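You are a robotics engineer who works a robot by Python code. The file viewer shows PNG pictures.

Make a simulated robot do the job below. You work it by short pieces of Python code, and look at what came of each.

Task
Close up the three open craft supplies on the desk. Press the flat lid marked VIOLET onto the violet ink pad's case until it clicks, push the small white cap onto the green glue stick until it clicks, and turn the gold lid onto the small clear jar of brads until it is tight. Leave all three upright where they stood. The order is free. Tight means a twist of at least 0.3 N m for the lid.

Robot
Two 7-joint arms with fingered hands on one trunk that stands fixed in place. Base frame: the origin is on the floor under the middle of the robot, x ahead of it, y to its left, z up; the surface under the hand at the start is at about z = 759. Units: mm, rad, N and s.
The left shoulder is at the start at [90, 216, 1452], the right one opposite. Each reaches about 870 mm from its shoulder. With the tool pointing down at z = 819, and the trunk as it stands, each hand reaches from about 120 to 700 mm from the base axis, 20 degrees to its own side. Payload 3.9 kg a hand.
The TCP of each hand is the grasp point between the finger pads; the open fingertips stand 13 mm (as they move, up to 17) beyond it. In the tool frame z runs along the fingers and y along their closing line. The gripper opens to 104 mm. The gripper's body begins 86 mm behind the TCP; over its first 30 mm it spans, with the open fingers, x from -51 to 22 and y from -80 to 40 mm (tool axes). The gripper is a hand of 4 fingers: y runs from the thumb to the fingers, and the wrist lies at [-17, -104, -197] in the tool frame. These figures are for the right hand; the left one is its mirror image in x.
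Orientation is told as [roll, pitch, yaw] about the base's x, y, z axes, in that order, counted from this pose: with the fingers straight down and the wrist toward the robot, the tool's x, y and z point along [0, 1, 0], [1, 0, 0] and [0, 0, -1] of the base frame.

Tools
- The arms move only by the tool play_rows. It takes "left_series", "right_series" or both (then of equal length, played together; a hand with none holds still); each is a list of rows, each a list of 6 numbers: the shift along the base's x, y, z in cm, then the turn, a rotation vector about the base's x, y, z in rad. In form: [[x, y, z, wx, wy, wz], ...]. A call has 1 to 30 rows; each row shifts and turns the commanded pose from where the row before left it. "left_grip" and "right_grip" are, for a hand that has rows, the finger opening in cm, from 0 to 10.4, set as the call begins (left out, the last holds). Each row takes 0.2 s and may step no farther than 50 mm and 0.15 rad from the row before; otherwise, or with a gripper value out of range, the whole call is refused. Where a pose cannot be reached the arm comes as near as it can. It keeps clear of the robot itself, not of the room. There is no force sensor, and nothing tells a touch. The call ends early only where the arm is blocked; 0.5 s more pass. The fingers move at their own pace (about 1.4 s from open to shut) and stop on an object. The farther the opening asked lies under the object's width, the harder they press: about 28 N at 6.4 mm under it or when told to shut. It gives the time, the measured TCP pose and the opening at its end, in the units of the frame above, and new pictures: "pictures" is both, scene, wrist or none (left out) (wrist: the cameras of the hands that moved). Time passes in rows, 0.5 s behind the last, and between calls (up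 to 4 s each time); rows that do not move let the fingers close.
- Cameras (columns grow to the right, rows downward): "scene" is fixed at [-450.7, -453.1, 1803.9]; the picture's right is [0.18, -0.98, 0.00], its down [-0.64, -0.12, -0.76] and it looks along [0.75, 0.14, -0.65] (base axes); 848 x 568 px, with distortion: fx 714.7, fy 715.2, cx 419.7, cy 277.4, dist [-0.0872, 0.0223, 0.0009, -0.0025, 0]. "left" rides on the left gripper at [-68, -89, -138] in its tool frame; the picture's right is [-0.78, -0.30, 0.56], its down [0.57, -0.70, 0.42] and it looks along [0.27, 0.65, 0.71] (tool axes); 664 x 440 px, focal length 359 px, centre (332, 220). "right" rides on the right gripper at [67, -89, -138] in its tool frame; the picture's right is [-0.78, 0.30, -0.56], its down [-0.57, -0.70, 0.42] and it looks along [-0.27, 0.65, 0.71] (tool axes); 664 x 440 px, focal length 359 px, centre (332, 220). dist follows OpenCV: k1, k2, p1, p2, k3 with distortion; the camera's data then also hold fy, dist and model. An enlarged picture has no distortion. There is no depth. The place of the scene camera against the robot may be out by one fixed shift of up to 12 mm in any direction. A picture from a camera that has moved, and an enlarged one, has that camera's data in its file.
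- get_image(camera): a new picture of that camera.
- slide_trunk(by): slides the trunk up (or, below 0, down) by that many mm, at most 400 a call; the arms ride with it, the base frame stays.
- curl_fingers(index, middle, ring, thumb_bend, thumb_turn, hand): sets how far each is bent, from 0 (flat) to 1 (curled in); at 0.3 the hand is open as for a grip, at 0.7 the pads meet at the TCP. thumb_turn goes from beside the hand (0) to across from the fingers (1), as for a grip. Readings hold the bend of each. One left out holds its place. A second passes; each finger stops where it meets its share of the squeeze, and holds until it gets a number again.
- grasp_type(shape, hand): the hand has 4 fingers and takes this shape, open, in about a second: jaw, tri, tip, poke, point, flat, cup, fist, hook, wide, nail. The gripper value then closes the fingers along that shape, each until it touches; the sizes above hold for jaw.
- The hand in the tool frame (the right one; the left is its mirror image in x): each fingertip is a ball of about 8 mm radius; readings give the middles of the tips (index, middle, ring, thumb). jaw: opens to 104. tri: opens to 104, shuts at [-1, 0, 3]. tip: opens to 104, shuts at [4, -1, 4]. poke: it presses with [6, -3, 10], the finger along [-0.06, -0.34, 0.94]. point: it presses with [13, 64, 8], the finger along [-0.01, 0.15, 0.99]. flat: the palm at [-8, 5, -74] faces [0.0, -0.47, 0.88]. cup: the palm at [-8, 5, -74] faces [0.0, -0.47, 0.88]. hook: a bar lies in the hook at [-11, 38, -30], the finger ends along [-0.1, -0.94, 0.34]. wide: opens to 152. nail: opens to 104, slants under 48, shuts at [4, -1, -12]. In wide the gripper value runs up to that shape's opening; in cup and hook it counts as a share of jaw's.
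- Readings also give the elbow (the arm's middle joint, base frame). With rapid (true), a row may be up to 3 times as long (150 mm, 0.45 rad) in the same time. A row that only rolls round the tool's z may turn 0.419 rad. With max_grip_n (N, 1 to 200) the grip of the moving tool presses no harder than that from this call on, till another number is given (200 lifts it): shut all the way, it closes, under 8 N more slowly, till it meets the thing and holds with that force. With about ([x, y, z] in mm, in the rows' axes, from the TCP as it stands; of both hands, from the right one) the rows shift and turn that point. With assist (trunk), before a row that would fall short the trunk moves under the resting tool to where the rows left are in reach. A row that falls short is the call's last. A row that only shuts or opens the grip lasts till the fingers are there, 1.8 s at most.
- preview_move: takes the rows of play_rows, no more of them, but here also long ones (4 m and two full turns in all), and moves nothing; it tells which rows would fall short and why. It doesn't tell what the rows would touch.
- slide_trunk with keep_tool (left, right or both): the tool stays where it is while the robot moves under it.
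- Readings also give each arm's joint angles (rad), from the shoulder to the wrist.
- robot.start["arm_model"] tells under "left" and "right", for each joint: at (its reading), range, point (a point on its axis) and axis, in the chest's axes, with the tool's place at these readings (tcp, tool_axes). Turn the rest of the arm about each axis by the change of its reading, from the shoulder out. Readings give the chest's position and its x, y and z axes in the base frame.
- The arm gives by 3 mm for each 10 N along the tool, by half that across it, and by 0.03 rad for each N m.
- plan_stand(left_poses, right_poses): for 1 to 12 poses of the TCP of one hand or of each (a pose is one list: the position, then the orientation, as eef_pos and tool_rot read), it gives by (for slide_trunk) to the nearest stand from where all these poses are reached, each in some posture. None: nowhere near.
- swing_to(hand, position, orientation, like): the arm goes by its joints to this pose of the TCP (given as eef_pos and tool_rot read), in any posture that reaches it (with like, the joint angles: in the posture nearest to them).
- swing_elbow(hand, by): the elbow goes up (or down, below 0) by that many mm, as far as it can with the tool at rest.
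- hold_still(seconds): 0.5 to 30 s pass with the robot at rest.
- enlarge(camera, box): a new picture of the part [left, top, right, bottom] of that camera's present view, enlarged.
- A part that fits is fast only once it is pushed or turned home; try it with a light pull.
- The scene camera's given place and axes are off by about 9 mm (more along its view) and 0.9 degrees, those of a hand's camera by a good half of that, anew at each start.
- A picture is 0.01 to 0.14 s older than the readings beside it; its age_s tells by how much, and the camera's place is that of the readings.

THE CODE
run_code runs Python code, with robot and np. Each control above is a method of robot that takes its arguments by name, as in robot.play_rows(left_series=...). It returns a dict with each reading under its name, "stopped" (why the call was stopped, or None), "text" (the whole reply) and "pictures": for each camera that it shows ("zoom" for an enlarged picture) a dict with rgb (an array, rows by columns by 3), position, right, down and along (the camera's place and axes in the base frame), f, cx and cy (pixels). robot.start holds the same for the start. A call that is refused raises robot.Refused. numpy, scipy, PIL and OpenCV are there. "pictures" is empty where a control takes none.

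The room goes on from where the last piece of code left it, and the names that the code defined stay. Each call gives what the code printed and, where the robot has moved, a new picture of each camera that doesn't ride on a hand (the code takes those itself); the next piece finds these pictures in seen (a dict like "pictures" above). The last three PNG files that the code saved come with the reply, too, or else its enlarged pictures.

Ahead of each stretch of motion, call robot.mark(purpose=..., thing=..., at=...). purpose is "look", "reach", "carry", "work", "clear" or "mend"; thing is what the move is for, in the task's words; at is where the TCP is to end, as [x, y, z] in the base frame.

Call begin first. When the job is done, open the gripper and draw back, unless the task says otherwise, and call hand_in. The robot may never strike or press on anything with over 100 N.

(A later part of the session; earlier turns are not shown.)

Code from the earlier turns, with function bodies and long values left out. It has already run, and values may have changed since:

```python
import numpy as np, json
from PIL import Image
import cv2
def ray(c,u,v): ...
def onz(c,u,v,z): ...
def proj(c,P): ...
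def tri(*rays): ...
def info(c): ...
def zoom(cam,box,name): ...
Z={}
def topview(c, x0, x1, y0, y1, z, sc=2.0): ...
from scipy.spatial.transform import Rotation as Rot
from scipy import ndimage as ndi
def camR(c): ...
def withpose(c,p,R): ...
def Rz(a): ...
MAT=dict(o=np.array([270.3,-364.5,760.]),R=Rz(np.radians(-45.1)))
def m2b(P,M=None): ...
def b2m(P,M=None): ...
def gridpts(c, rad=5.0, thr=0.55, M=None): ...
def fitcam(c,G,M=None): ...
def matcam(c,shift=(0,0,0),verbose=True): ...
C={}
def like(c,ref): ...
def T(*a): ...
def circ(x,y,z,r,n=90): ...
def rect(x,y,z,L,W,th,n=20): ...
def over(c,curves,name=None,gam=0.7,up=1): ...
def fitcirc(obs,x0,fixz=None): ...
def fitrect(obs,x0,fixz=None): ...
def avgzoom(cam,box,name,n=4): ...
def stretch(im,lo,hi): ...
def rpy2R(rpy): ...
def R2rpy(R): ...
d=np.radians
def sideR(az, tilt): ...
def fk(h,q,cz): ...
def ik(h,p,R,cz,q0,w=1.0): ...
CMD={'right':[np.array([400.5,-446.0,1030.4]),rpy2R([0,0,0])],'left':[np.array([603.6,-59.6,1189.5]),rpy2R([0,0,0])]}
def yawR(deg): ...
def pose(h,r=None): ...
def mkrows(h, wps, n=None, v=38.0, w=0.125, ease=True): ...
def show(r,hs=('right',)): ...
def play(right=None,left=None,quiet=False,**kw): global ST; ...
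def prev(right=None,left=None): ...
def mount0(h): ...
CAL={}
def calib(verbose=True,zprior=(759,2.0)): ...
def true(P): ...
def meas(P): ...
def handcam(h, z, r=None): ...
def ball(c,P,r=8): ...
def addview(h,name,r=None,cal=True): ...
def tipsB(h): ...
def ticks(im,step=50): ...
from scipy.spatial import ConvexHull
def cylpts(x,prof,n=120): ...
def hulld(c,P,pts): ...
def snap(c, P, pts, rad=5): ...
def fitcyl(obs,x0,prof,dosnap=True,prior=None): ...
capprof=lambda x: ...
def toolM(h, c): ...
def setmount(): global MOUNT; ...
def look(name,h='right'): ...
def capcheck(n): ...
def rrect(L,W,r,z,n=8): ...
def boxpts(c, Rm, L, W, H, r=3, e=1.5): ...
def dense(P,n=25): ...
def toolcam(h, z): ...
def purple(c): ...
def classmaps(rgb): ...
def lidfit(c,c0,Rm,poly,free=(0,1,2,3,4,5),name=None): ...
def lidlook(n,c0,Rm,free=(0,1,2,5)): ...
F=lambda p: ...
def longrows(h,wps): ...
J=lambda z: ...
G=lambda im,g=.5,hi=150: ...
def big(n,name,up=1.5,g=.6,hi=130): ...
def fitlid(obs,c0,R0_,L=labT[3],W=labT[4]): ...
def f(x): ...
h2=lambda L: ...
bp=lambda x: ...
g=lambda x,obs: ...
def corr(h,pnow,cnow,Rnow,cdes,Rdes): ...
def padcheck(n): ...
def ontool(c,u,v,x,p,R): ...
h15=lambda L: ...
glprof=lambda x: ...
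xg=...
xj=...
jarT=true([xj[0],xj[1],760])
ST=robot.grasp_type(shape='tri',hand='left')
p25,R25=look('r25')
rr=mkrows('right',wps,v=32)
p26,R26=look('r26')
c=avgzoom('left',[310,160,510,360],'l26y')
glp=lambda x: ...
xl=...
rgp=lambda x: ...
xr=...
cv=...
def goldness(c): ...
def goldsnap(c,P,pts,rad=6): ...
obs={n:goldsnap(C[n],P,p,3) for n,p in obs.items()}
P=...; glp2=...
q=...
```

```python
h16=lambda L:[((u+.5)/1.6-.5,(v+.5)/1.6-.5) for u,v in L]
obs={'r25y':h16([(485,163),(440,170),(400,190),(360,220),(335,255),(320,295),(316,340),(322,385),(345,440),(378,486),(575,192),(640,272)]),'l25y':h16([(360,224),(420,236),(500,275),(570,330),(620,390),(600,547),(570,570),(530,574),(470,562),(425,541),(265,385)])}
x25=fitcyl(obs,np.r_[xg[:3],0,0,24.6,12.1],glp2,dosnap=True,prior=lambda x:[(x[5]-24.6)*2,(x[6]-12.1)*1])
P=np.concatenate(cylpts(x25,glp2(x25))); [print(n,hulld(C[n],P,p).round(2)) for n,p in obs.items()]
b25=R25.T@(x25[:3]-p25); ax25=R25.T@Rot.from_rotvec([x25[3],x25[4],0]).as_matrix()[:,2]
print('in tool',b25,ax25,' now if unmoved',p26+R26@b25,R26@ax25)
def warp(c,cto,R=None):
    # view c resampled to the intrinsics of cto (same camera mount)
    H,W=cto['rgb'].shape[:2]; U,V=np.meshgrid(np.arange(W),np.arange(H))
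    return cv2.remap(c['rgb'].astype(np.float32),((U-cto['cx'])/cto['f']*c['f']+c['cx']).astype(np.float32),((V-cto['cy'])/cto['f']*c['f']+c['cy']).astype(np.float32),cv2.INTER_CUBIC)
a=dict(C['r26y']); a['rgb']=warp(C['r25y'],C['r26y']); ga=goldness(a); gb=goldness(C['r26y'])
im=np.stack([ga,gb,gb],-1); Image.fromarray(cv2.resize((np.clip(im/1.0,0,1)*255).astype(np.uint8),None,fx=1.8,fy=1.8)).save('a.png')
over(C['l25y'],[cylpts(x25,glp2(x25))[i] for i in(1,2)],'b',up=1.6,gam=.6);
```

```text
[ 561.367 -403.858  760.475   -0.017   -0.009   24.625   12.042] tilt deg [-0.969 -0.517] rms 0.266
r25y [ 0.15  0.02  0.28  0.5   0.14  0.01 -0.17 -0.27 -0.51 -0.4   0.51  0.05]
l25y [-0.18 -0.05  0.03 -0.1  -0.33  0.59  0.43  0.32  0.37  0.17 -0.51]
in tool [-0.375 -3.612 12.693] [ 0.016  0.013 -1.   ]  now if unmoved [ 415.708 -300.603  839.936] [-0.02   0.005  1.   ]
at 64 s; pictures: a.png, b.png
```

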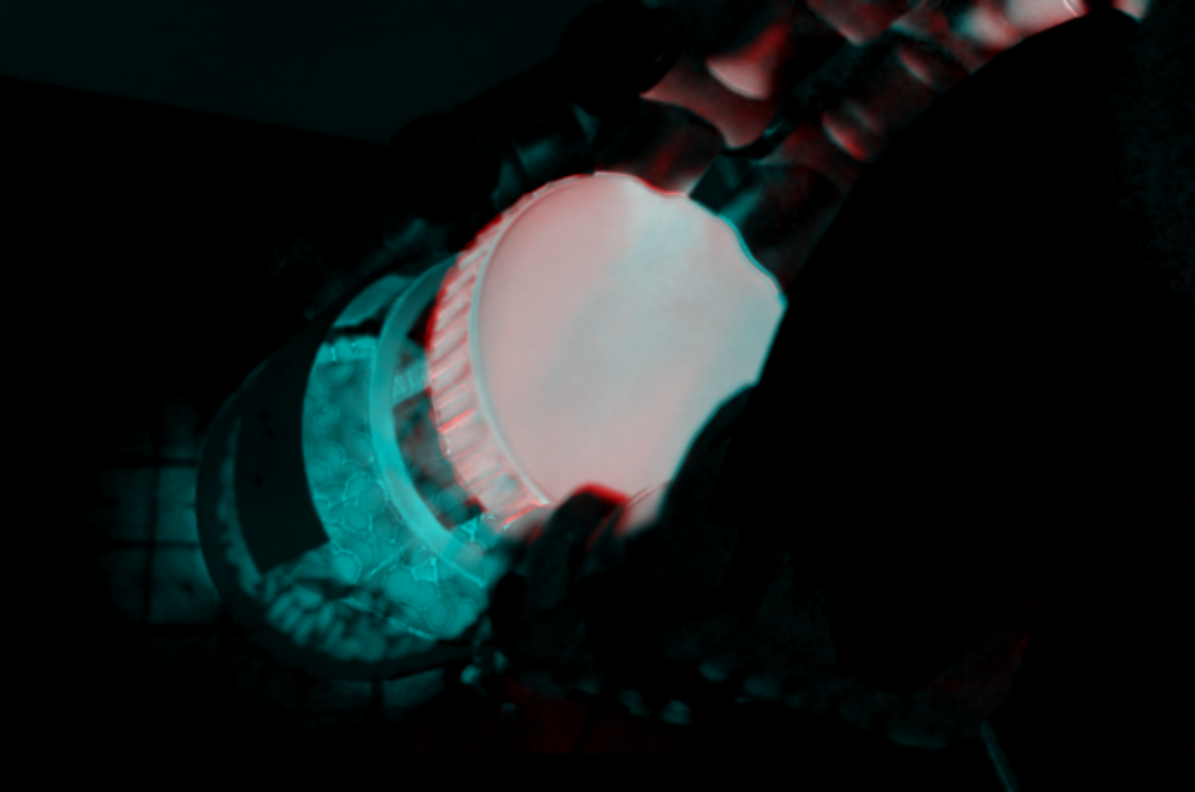

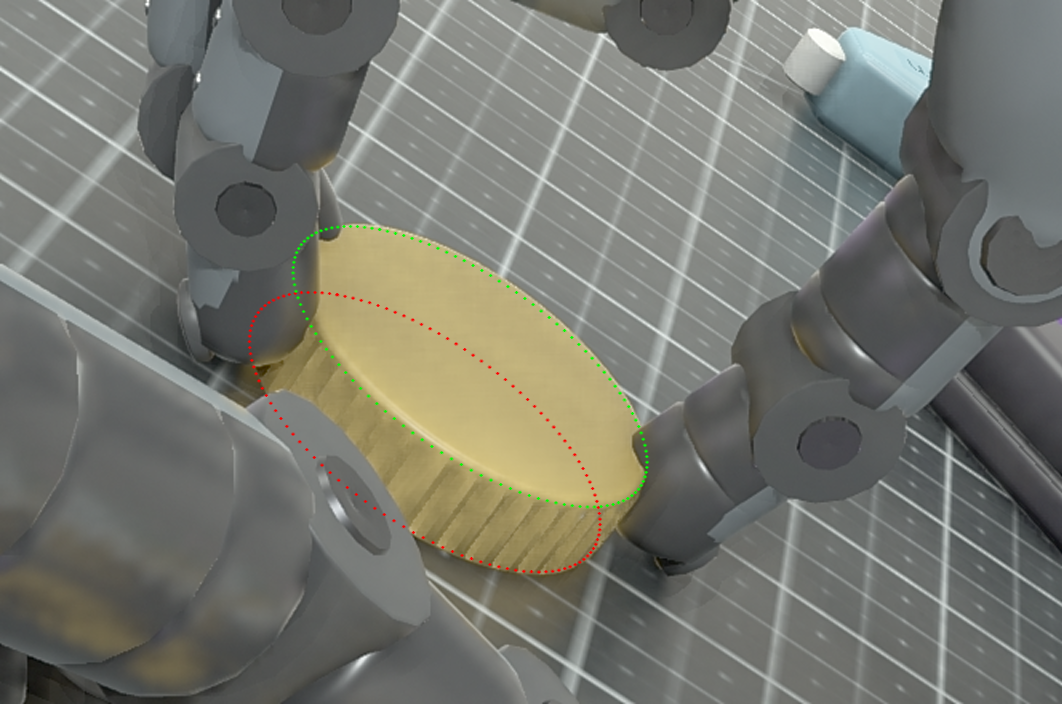

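```python
q=np.array(ST['right_joint angles'])
for y in (120,130,140,150,160):
    q,e=ik('right',np.r_[jarT[:2],837],yawR(y),1210,q,w=0.3); print(y,q,round(e,1),fk('right',q,1210)[2][3].round())
for top in (42,52):
    prev([[0,0,-1.7,0,0,d(top)]]+[[0,0,0,0,0,-d((top+68)/10)]]*10)
print([l for l in ST['text'].split('\n') if 'allow' in l])
```

```text
120 [ 0.41   1.299 -0.789  1.519 -1.166  1.412  1.131] 0.0 [ 167. -489. 1136.]
130 [ 0.475  1.261 -0.827  1.485 -1.22   1.512  1.02 ] 0.0 [ 182. -482. 1132.]
140 [ 0.534  1.227 -0.864  1.461 -1.278  1.601  0.907] 0.0 [ 195. -476. 1129.]
150 [ 0.587  1.198 -0.902  1.447 -1.339  1.678  0.793] 0.0 [ 207. -470. 1128.]
160 [ 0.635  1.174 -0.939  1.444 -1.403  1.743  0.678] 0.0 [ 218. -464. 1128.]
every row is in reach
right fingertips at the last pose, as now bent (base frame): [[424.0, -277.0, 834.0], [436.0, -293.0, 834.0], [426.0, -326.0, 902.0], [386.0, -322.0, 835.0]]
every row is in reach
right fingertips at the last pose, as now bent (base frame): [[424.0, -277.0, 834.0], [436.0, -293.0, 834.0], [426.0, -326.0, 902.0], [386.0, -322.0, 835.0]]
["right joints allow a turn about the tool's z of: [1.222, -4.538]"]
at 64 s; pictures: scene
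```

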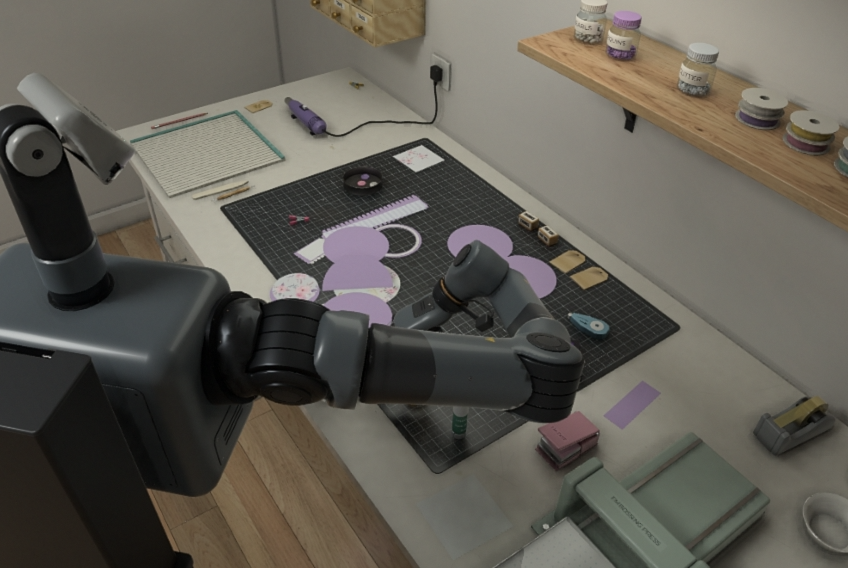

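```python
for y in (170,180,190,200,210,220,230):
    q,e=ik('right',np.r_[jarT[:2],837],yawR(y),1210,q,w=0.3); f_=fk('right',q,1210); print(y,q,round(e,1),f_[2][3].round(),f_[2][5].round())
for top in (92,112):
    prev([[0,0,0,0,0,d(top/4)]]*4+[[0,0,-1.7,0,0,0]]+[[0,0,0,0,0,-d((top+66)/12)]]*12)
```

```text
170 [ 0.678  1.155 -0.975  1.453 -1.47   1.796  0.562] 0.0 [ 227. -459. 1129.] [ 517. -304. 1034.]
180 [ 0.716  1.142 -1.011  1.474 -1.539  1.838  0.445] 0.0 [ 235. -455. 1131.] [ 515. -285. 1034.]
190 [ 0.75   1.134 -1.047  1.504 -1.61   1.869  0.328] 0.0 [ 241. -453. 1134.] [ 511. -267. 1034.]
200 [ 0.781  1.133 -1.082  1.545 -1.681  1.889  0.212] 0.0 [ 246. -451. 1138.] [ 503. -251. 1034.]
210 [ 0.808  1.136 -1.117  1.594 -1.754  1.899  0.097] 0.0 [ 249. -450. 1142.] [ 493. -235. 1034.]
220 [ 0.833  1.146 -1.151  1.651 -1.827  1.899 -0.017] 0.0 [ 251. -450. 1148.] [ 480. -222. 1034.]
230 [ 0.856  1.161 -1.184  1.714 -1.9    1.889 -0.131] 0.0 [ 252. -451. 1153.] [ 465. -211. 1034.]
every row is in reach
right fingertips at the last pose, as now bent (base frame): [[423.0, -276.0, 834.0], [436.0, -292.0, 834.0], [427.0, -325.0, 902.0], [387.0, -322.0, 835.0]]
every row is in reach
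right fingertips at the last pose, as now bent (base frame): [[423.0, -276.0, 834.0], [436.0, -292.0, 834.0], [427.0, -325.0, 902.0], [387.0, -322.0, 835.0]]
at 64 s; pictures: scene
```

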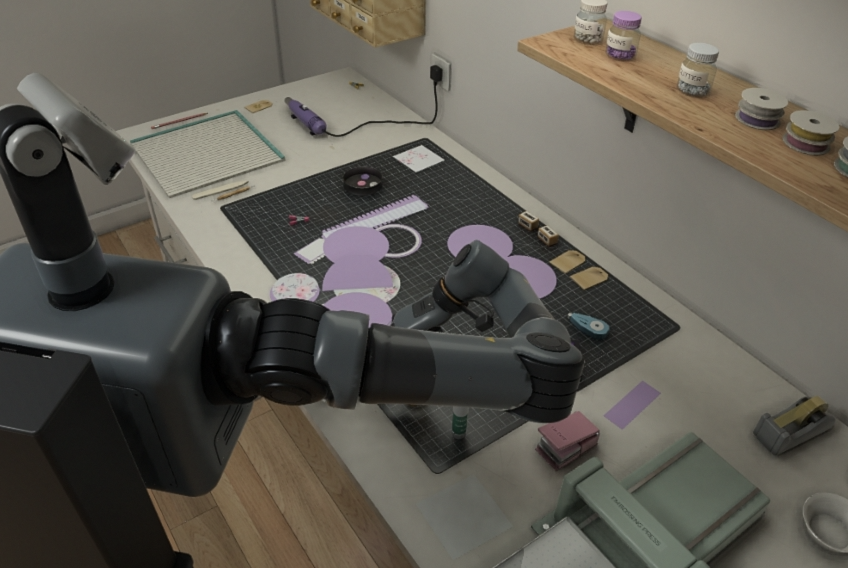

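```python
lid_b=np.array([-0.5,-3.2,12.7])
JAR=np.array([415.3,-299.5])
Rw=yawR(222); off=true(p26)-CMD['right'][0]
tg=true(np.r_[JAR,838.5])-Rw@lid_b; tg=tg-np.array([0,0,-0.8])
rr=mkrows('right',[(tg,Rw)],w=0.135); print(len(rr),tg-CMD['right'][0])
r=play(rr)
p27,R27=look('r27'); pl27,Rl27=look('l27','left')
Image.fromarray(np.hstack([G(Z['r27']['rgb'].astype(float),.7,200),G(Z['l27']['rgb'].astype(float),.7,200)])).save('c.png')
c=avgzoom('right',[220,200,410,400],'r27y'); C['r27y']=like(c,C['r27']); big('r27y','a',2,g=.6,hi=160)
c=avgzoom('left',[320,175,490,330],'l27y'); C['l27y']=like(c,C['l27']); big('l27y','b',2,g=.6,hi=160)
```

```text
17 [-1.092 -5.262 -2.53 ]
t 68.1 stopped None
right pos [ 410.3 -304.   852.3] err [ 1.5  0.3 -1.2] rot err [ 0.001 -0.001 -0.003] gap 35.7 
  tips [[8.6, 24.8, 3.7], [-11.4, 22.2, 4.0], [-29.9, -4.7, -65.3], [-0.6, -33.3, 3.1]] 
  q [0.972, 1.204, -1.306, 1.693, -1.742, 1.845, -0.019] elbow [256.7, -451.6, 1178.4] chest z 1210.6
36 med err 0.12 dp [-0.6  1.   0.2] drot deg [ 0.03 -0.03 -0.38]
tool(true) [ 409.139 -304.809  851.849] minus cmd [ 0.37  -0.548 -1.62 ]
39 med err 0.14 dp [-0.4  0.7 -0.6] drot deg [-0.06 -0.01  0.05]
tool(true) [ 413.328 -299.99   796.393] minus cmd [ 0.557  1.902 -0.408]
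at 68 s; pictures: scene, c.png, a.png, b.png
```

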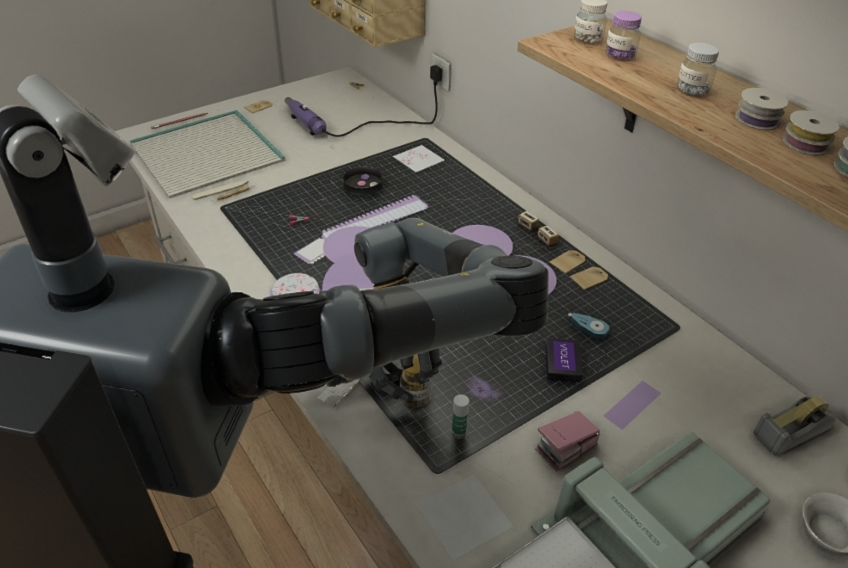

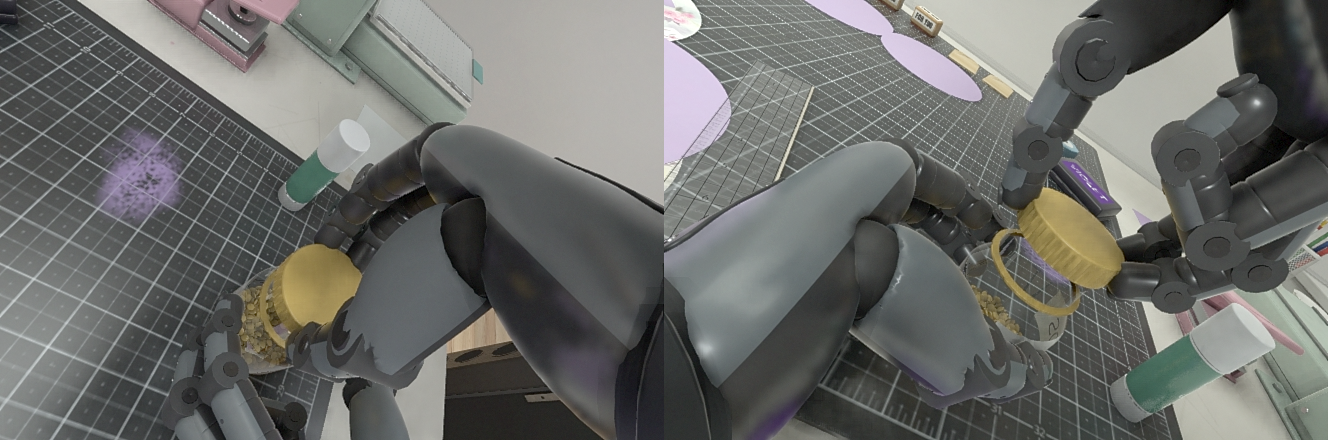

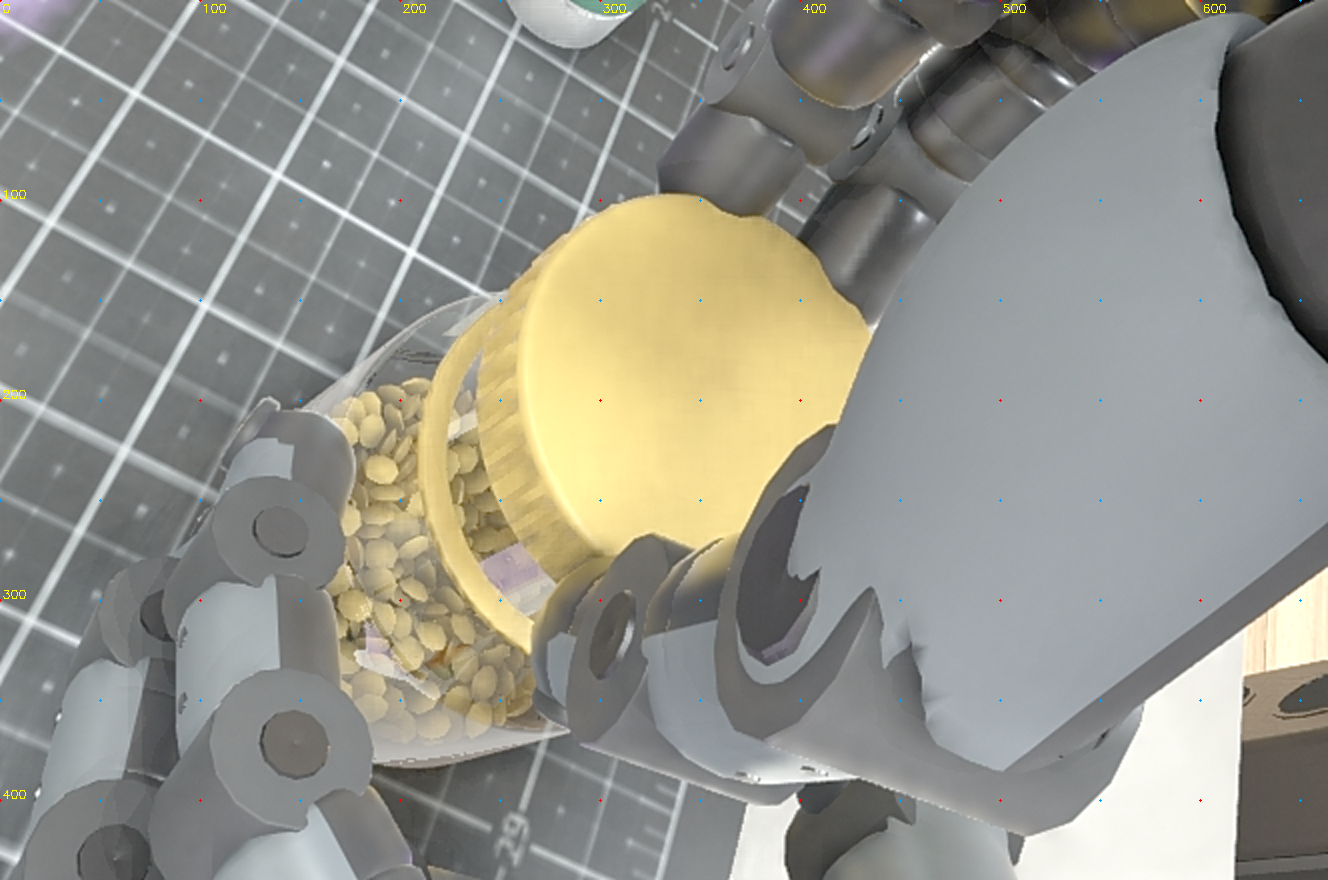

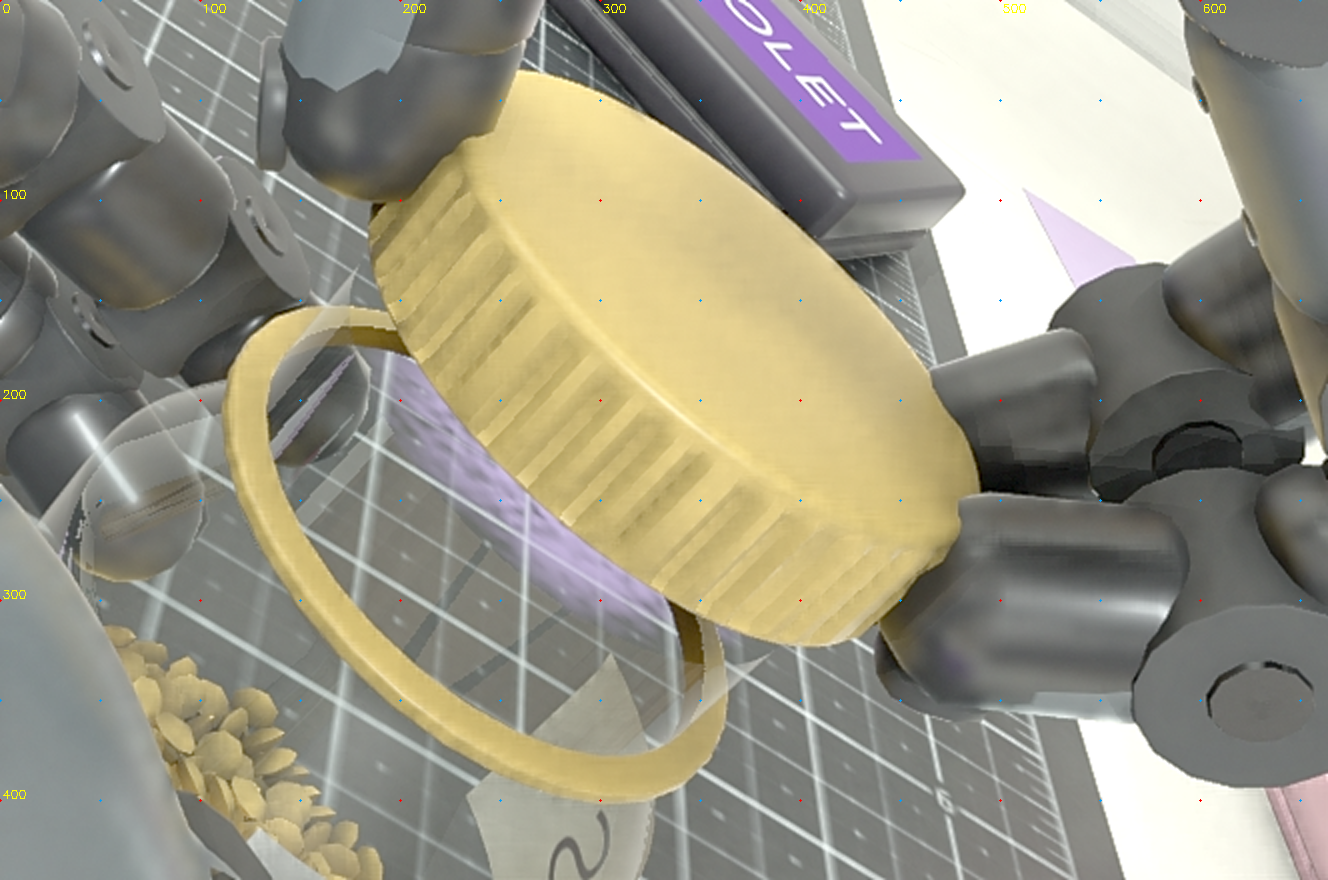

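```python
obs={'r27y':h2([(670,193),(620,203),(560,243),(515,286),(487,335),(477,385),(485,465),(517,540),(553,582),(785,229),(865,318)]),'l27y':h2([(530,71),(600,90),(700,148),(800,228),(880,308),(925,370),(975,465),(870,625),(810,647),(740,631),(650,583),(560,519),(480,442),(410,350),(375,275),(369,230)])}
xl=fitcyl(obs,[415.5,-300,837.5,0,0,24.6,12.1],glp2,prior=lambda x:[(x[5]-24.6)*2,(x[6]-12.1)*1])
P=np.concatenate(cylpts(xl,glp2(xl))); [print(n,hulld(C[n],P,p).round(2)) for n,p in obs.items()]
obs={'r27y':h2([(418,450),(428,390),(455,340),(490,308),(430,535),(470,605),(520,648)]),'l27y':h2([(222,410),(245,342),(320,306),(380,309),(250,535),(330,645),(450,745),(550,792),(620,802),(690,778),(727,700),(718,630)])}
xr=fitcyl(obs,[415,-300,819,0,0,24.4],rgp)
P=np.concatenate(cylpts(xr,rgp(xr))); [print(n,hulld(C[n],P,p).round(2)) for n,p in obs.items()]
cv=[cylpts(xl,glp2(xl))[i] for i in(1,2)]+[cylpts(xr,rgp(xr))[2],circ(xr[0],xr[1],833,21.6)]
over(C['r27y'],cv,'a',up=1.6,gam=.6);over(C['l27y'],cv,'b',up=1.6,gam=.6)
print('lid bottom in tool',R27.T@(xl[:3]-p27),R27.T@Rot.from_rotvec([xl[3],xl[4],0]).as_matrix()[:,2])
```

```text
[ 415.284 -299.954  838.034    0.043    0.036   24.613   11.939] tilt deg [2.474 2.071] rms 0.204
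r27y [-0.06 -0.18 -0.22 -0.15  0.04  0.04  0.07  0.33  0.26 -0.07 -0.06]
l27y [-0.18  0.17  0.12  0.09  0.17 -0.04  0.02  0.19  0.14  0.02 -0.22 -0.11 -0.1  -0.12 -0.19 -0.37]
[ 415.005 -299.268  819.617   -0.007   -0.004   24.496] tilt deg [-0.411 -0.203] rms 0.289
r27y [ 0.06  0.01 -0.18 -0.4   0.44  0.52  0.48]
l27y [ 0.19  0.32 -0.45 -0.48  0.43  0.04 -0.16 -0.15 -0.16  0.03 -0.44 -0.5 ]
lid bottom in tool [-0.872 -2.968 12.345] [ 0.057  0.001 -0.998]
at 68 s; pictures: a.png, b.png
```

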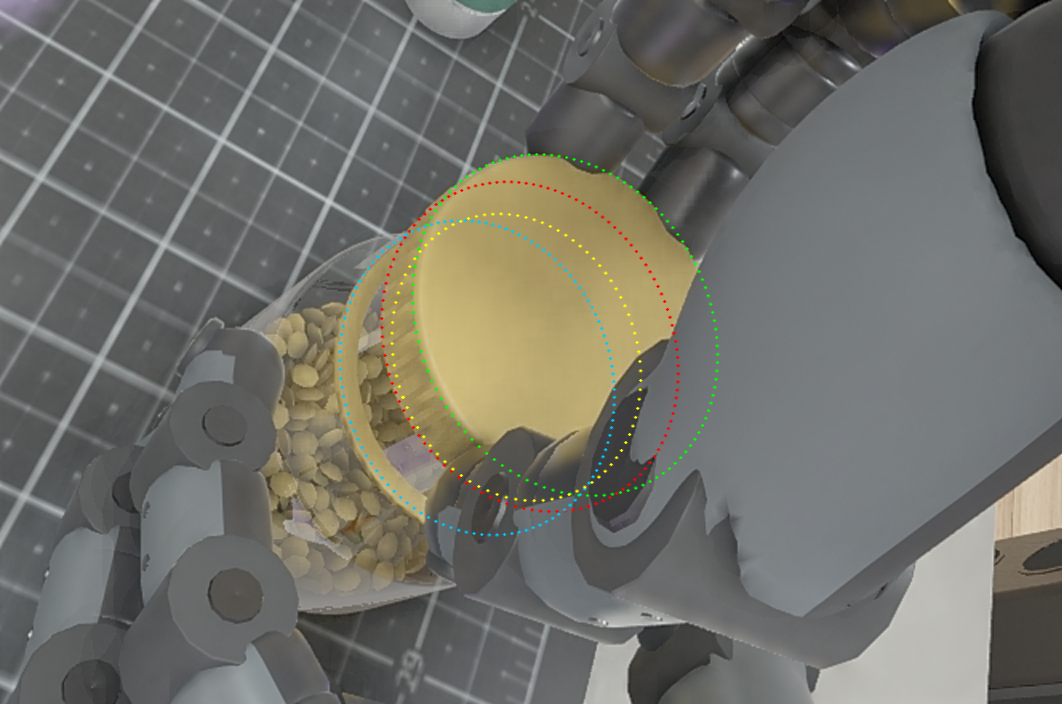

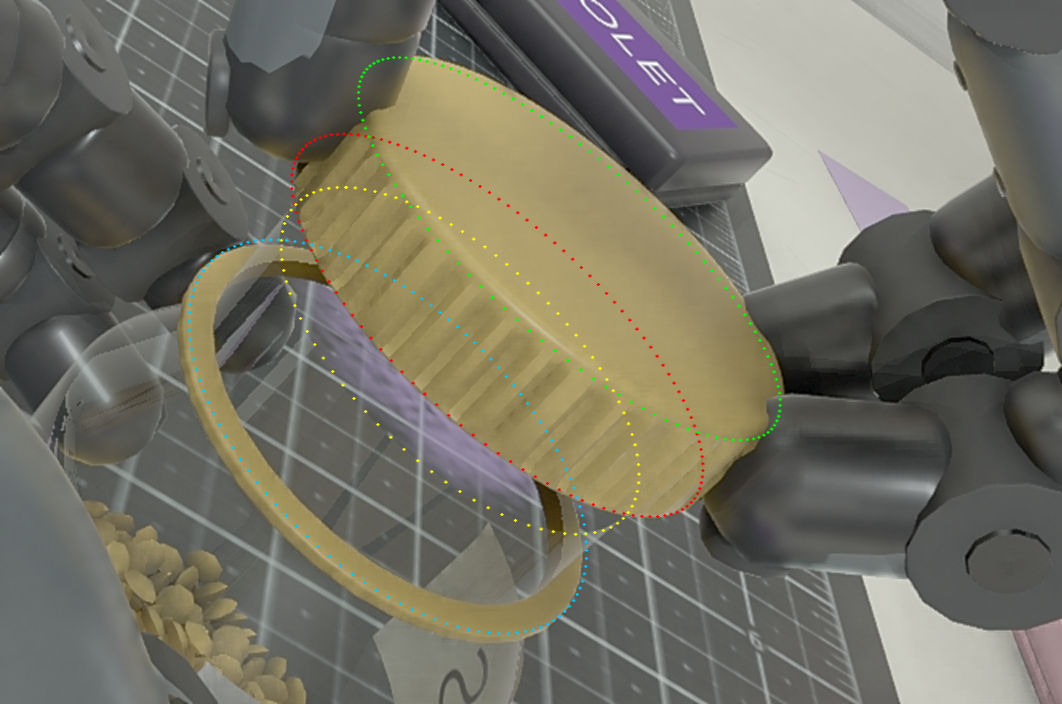

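```python
JAR=np.array([415.1,-299.4]); Rlid_now=Rot.from_rotvec([xl[3],xl[4],0]).as_matrix()
lid_b=R27.T@(xl[:3]-p27); lid_ax=R27.T@Rlid_now[:,2]
pa,Ra=corr('right',p27,xl[:3],Rlid_now,np.r_[JAR,835.5],np.eye(3))
robot.mark(purpose='carry',thing='gold lid',at=(pa+[0,0,-10]).round().tolist())
r=play(np.vstack([mkrows('right',[(pa,Ra)],n=2),[[0,0,-.3,0,0,0],[0,0,-.3,0,0,0],[0,0,-.2,0,0,0]]]))
def jarcheck(n,zexp=None):
    p,R=look('r'+n); b=p+R@lid_b; print('lid bottom if not slipped',b,'axis',R@lid_ax)
    pl,Rl=look('l'+n,'left')
    c=avgzoom('right',[220,200,410,400],'r%sy'%n); C['r%sy'%n]=like(c,C['r'+n])
    c=avgzoom('left',[320,185,490,340],'l%sy'%n); C['l%sy'%n]=like(c,C['l'+n])
    zb=b[2] if zexp is None else zexp
    cv=[circ(*JAR,zb+.3,24.6),circ(*JAR,zb+10.9,24.6),circ(*JAR,821.6,24.5)]
    over(C['r%sy'%n],cv,'a',up=1.6,gam=.6);over(C['l%sy'%n],cv,'b',up=1.6,gam=.6)
    return p,R,pl,Rl
S28=jarcheck('28')
```

```text
t 69.3 stopped None
right pos [ 407.9 -302.6  841.2] err [-0.2  0.6 -1.8] rot err [ 0.002 -0.002 -0.002] gap 35.2 
  tips [[8.6, 24.8, 3.7], [-11.4, 22.2, 4.0], [-29.9, -4.7, -65.3], [-0.6, -33.3, 3.1]] 
  q [0.965, 1.182, -1.323, 1.705, -1.791, 1.833, 0.04] elbow [259.5, -449.9, 1171.8] chest z 1210.6
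38 med err 0.12 dp [-1.1  0.3  0.5] drot deg [-0.   -0.    0.06]
tool(true) [ 408.783 -303.328  841.428] minus cmd [ 0.645 -0.155 -1.54 ]
lid bottom if not slipped [ 415.358 -298.964  827.584] axis [-0.    -0.002  1.   ]
33 med err 0.13 dp [-0.3  0.7 -0.7] drot deg [-0.07 -0.    0.03]
tool(true) [ 413.48  -299.913  796.325] minus cmd [ 0.709  1.979 -0.476]
at 69 s; pictures: scene, a.png, b.png
```

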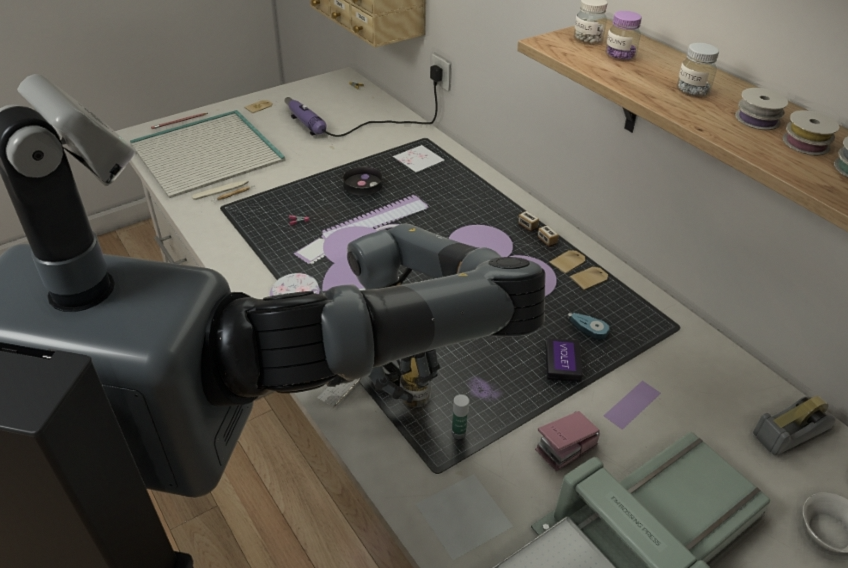

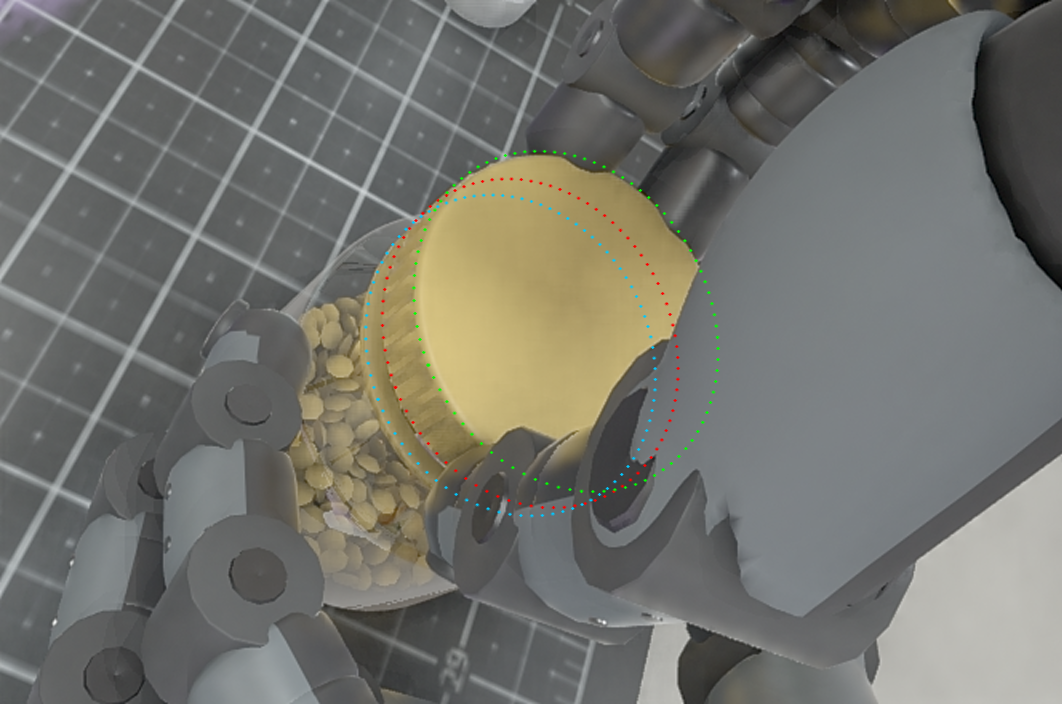

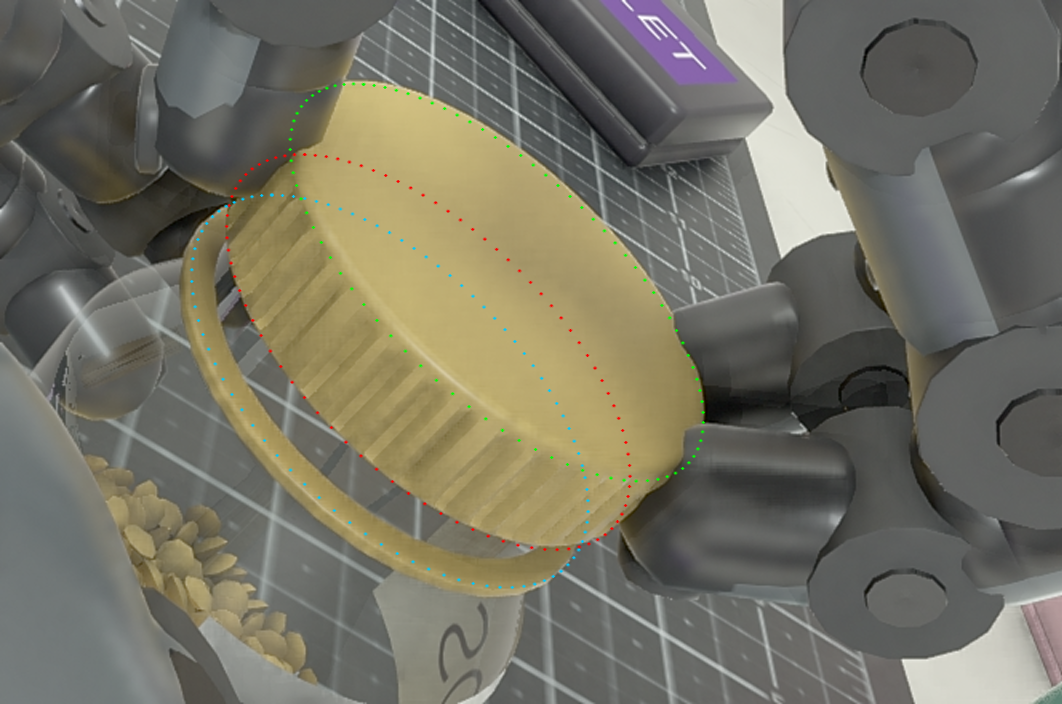

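```python
r=play([[-0.01,-0.02,-.2,0,0,0],[0,0,-.15,0,0,0],[0,0,-.12,0,0,0]])
S29=jarcheck('29')
```

```text
t 70.3 stopped None
right pos [ 409.2 -302.4  840.2] err [1.2 1.  1.9] rot err [-0.001 -0.002 -0.002] gap 35.2 
  tips [[8.6, 24.8, 3.7], [-11.4, 22.2, 4.0], [-29.9, -4.7, -65.3], [-0.6, -33.3, 3.1]] 
  q [0.963, 1.178, -1.325, 1.7, -1.792, 1.831, 0.038] elbow [262.3, -450.2, 1169.6] chest z 1209.0
37 med err 0.12 dp [-1.2 -0.5  0.5] drot deg [-0.    0.02 -0.03]
tool(true) [ 408.432 -303.265  839.974] minus cmd [0.394 0.108 1.706]
lid bottom if not slipped [ 414.998 -298.935  826.123] axis [0.001 0.001 1.   ]
33 med err 0.15 dp [-0.3  0.8 -0.7] drot deg [-0.06 -0.01  0.05]
tool(true) [ 413.229 -299.789  796.344] minus cmd [ 0.457  2.102 -0.457]
at 70 s; pictures: scene, a.png, b.png
```

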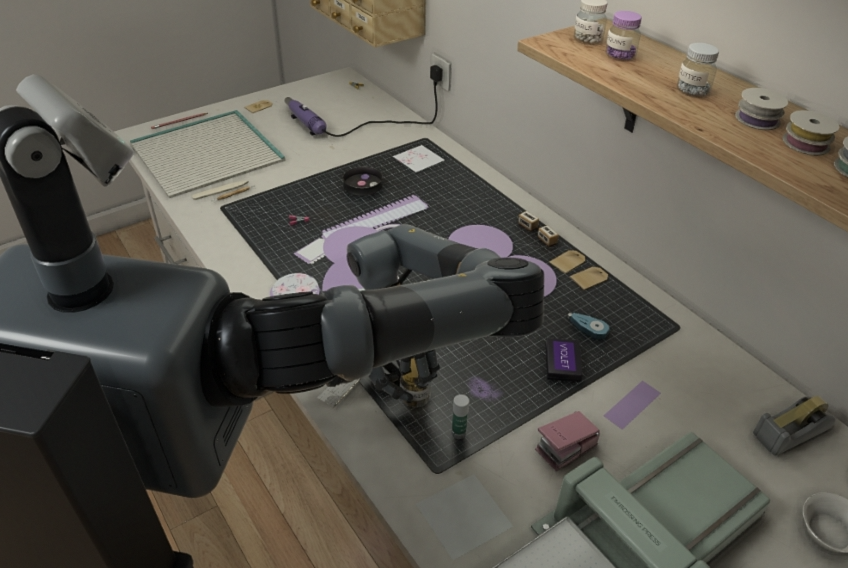

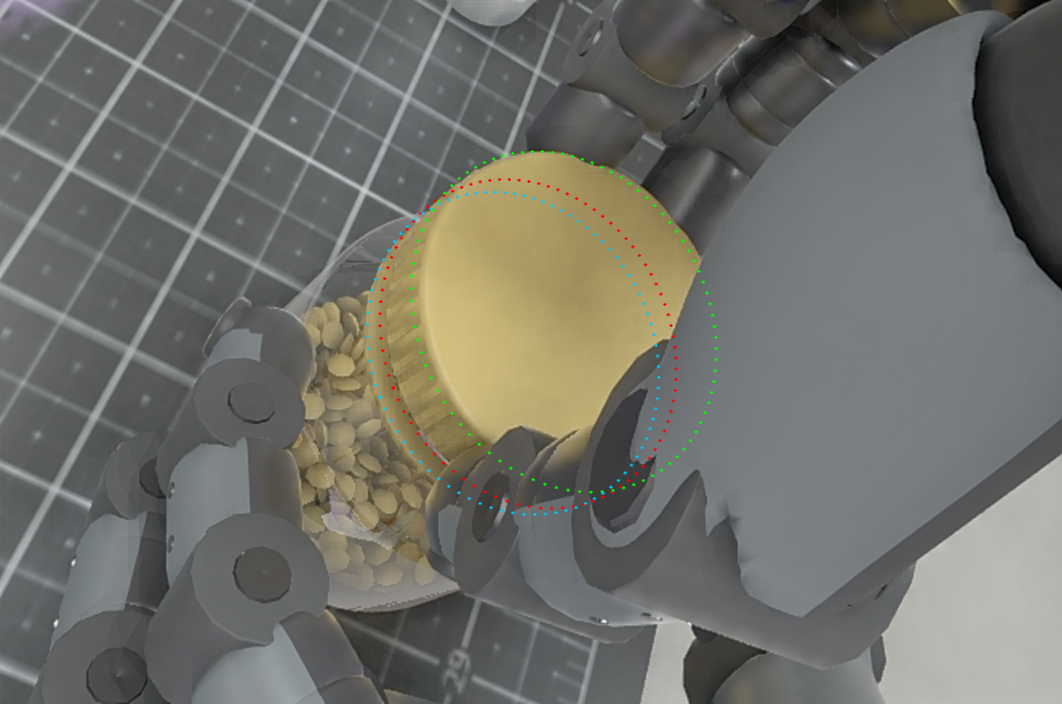

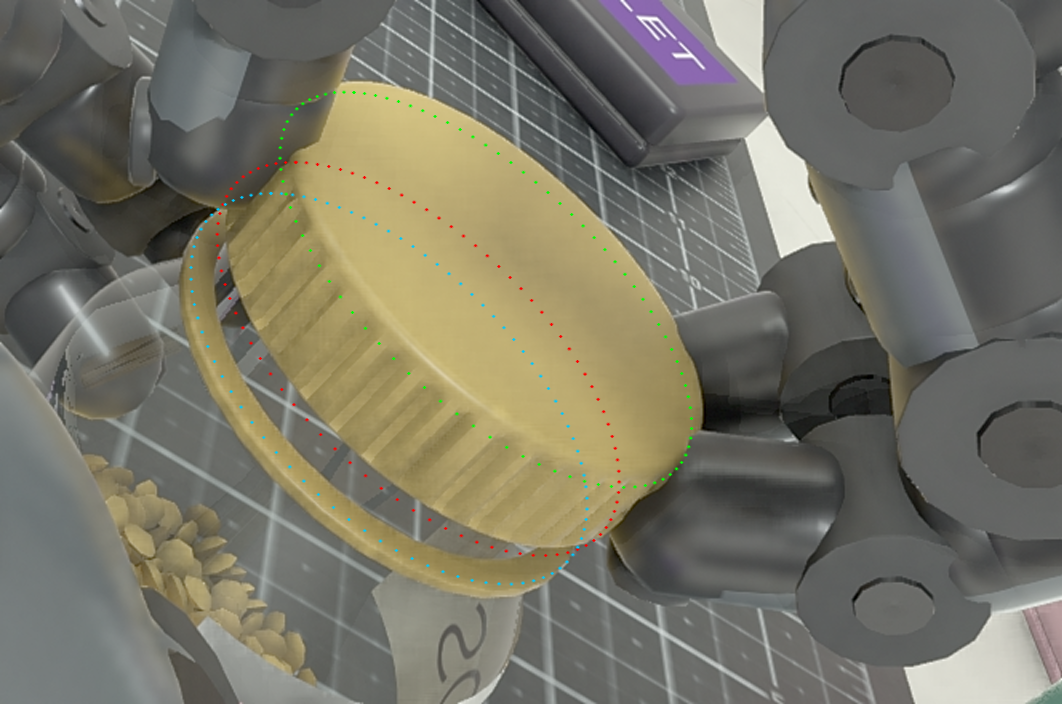

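```python
def turnrows(deg,dz=0.,step=0.135,axis=None,ease=True,n=None):
    p=CMD['right'][0].copy(); ax=AXIS if axis is None else axis
    N=n or int(np.ceil(abs(d(deg))/step+(1.5 if ease else 0))); wt=np.ones(N)
    if ease and N>=4: wt[0]=.45; wt[-1]=.35; wt[-2]=.75
    wt/=wt.sum(); rows=[]
    for w_ in wt:
        a=d(deg)*w_; pn=np.r_[ax,0]+Rz(a)@(p-np.r_[ax,0])+[0,0,dz*w_]; rows.append([*((pn-p)/10),0,0,a]); p=pn
    return np.array(rows)
AXIS=true(np.r_[JAR,830])[:2]-np.array([0.2,-0.2]); print(AXIS,(CMD['right'][0]+CMD['right'][1]@lid_b))
robot.mark(purpose='work',thing='gold lid onto the jar of brads',at=[411,-299,837])
rr=turnrows(-178,-1.2); print(len(rr))
r=play(rr)
S30=jarcheck('30')
```

```text
[ 410.413 -301.449] [ 410.107 -301.273  825.888]
25
t 75.6 stopped None
right pos [ 413.2 -298.7  839.4] err [0.5 0.7 2.3] rot err [ 0.003 -0.005  0.004] gap 35.2 
  tips [[8.6, 24.8, 3.7], [-11.4, 22.2, 4.0], [-29.9, -4.7, -65.3], [-0.6, -33.3, 3.1]] 
  q [0.211, 1.723, -0.963, 1.951, -0.799, 0.328, 1.984] elbow [106.1, -508.5, 1234.8] chest z 1208.9
21 med err 0.06 dp [ 1.  -0.7  0.8] drot deg [-0.1  -0.01  0.55]
tool(true) [ 412.882 -298.508  837.699] minus cmd [0.163 0.934 0.631]
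lid bottom if not slipped [ 415.459 -298.416  823.834] axis [-0.006 -0.003  1.   ]
32 med err 0.15 dp [-0.4  0.9 -0.6] drot deg [-0.05 -0.    0.05]
tool(true) [ 412.849 -299.622  796.564] minus cmd [ 0.077  2.27  -0.237]
at 76 s; pictures: scene, a.png, b.png
```

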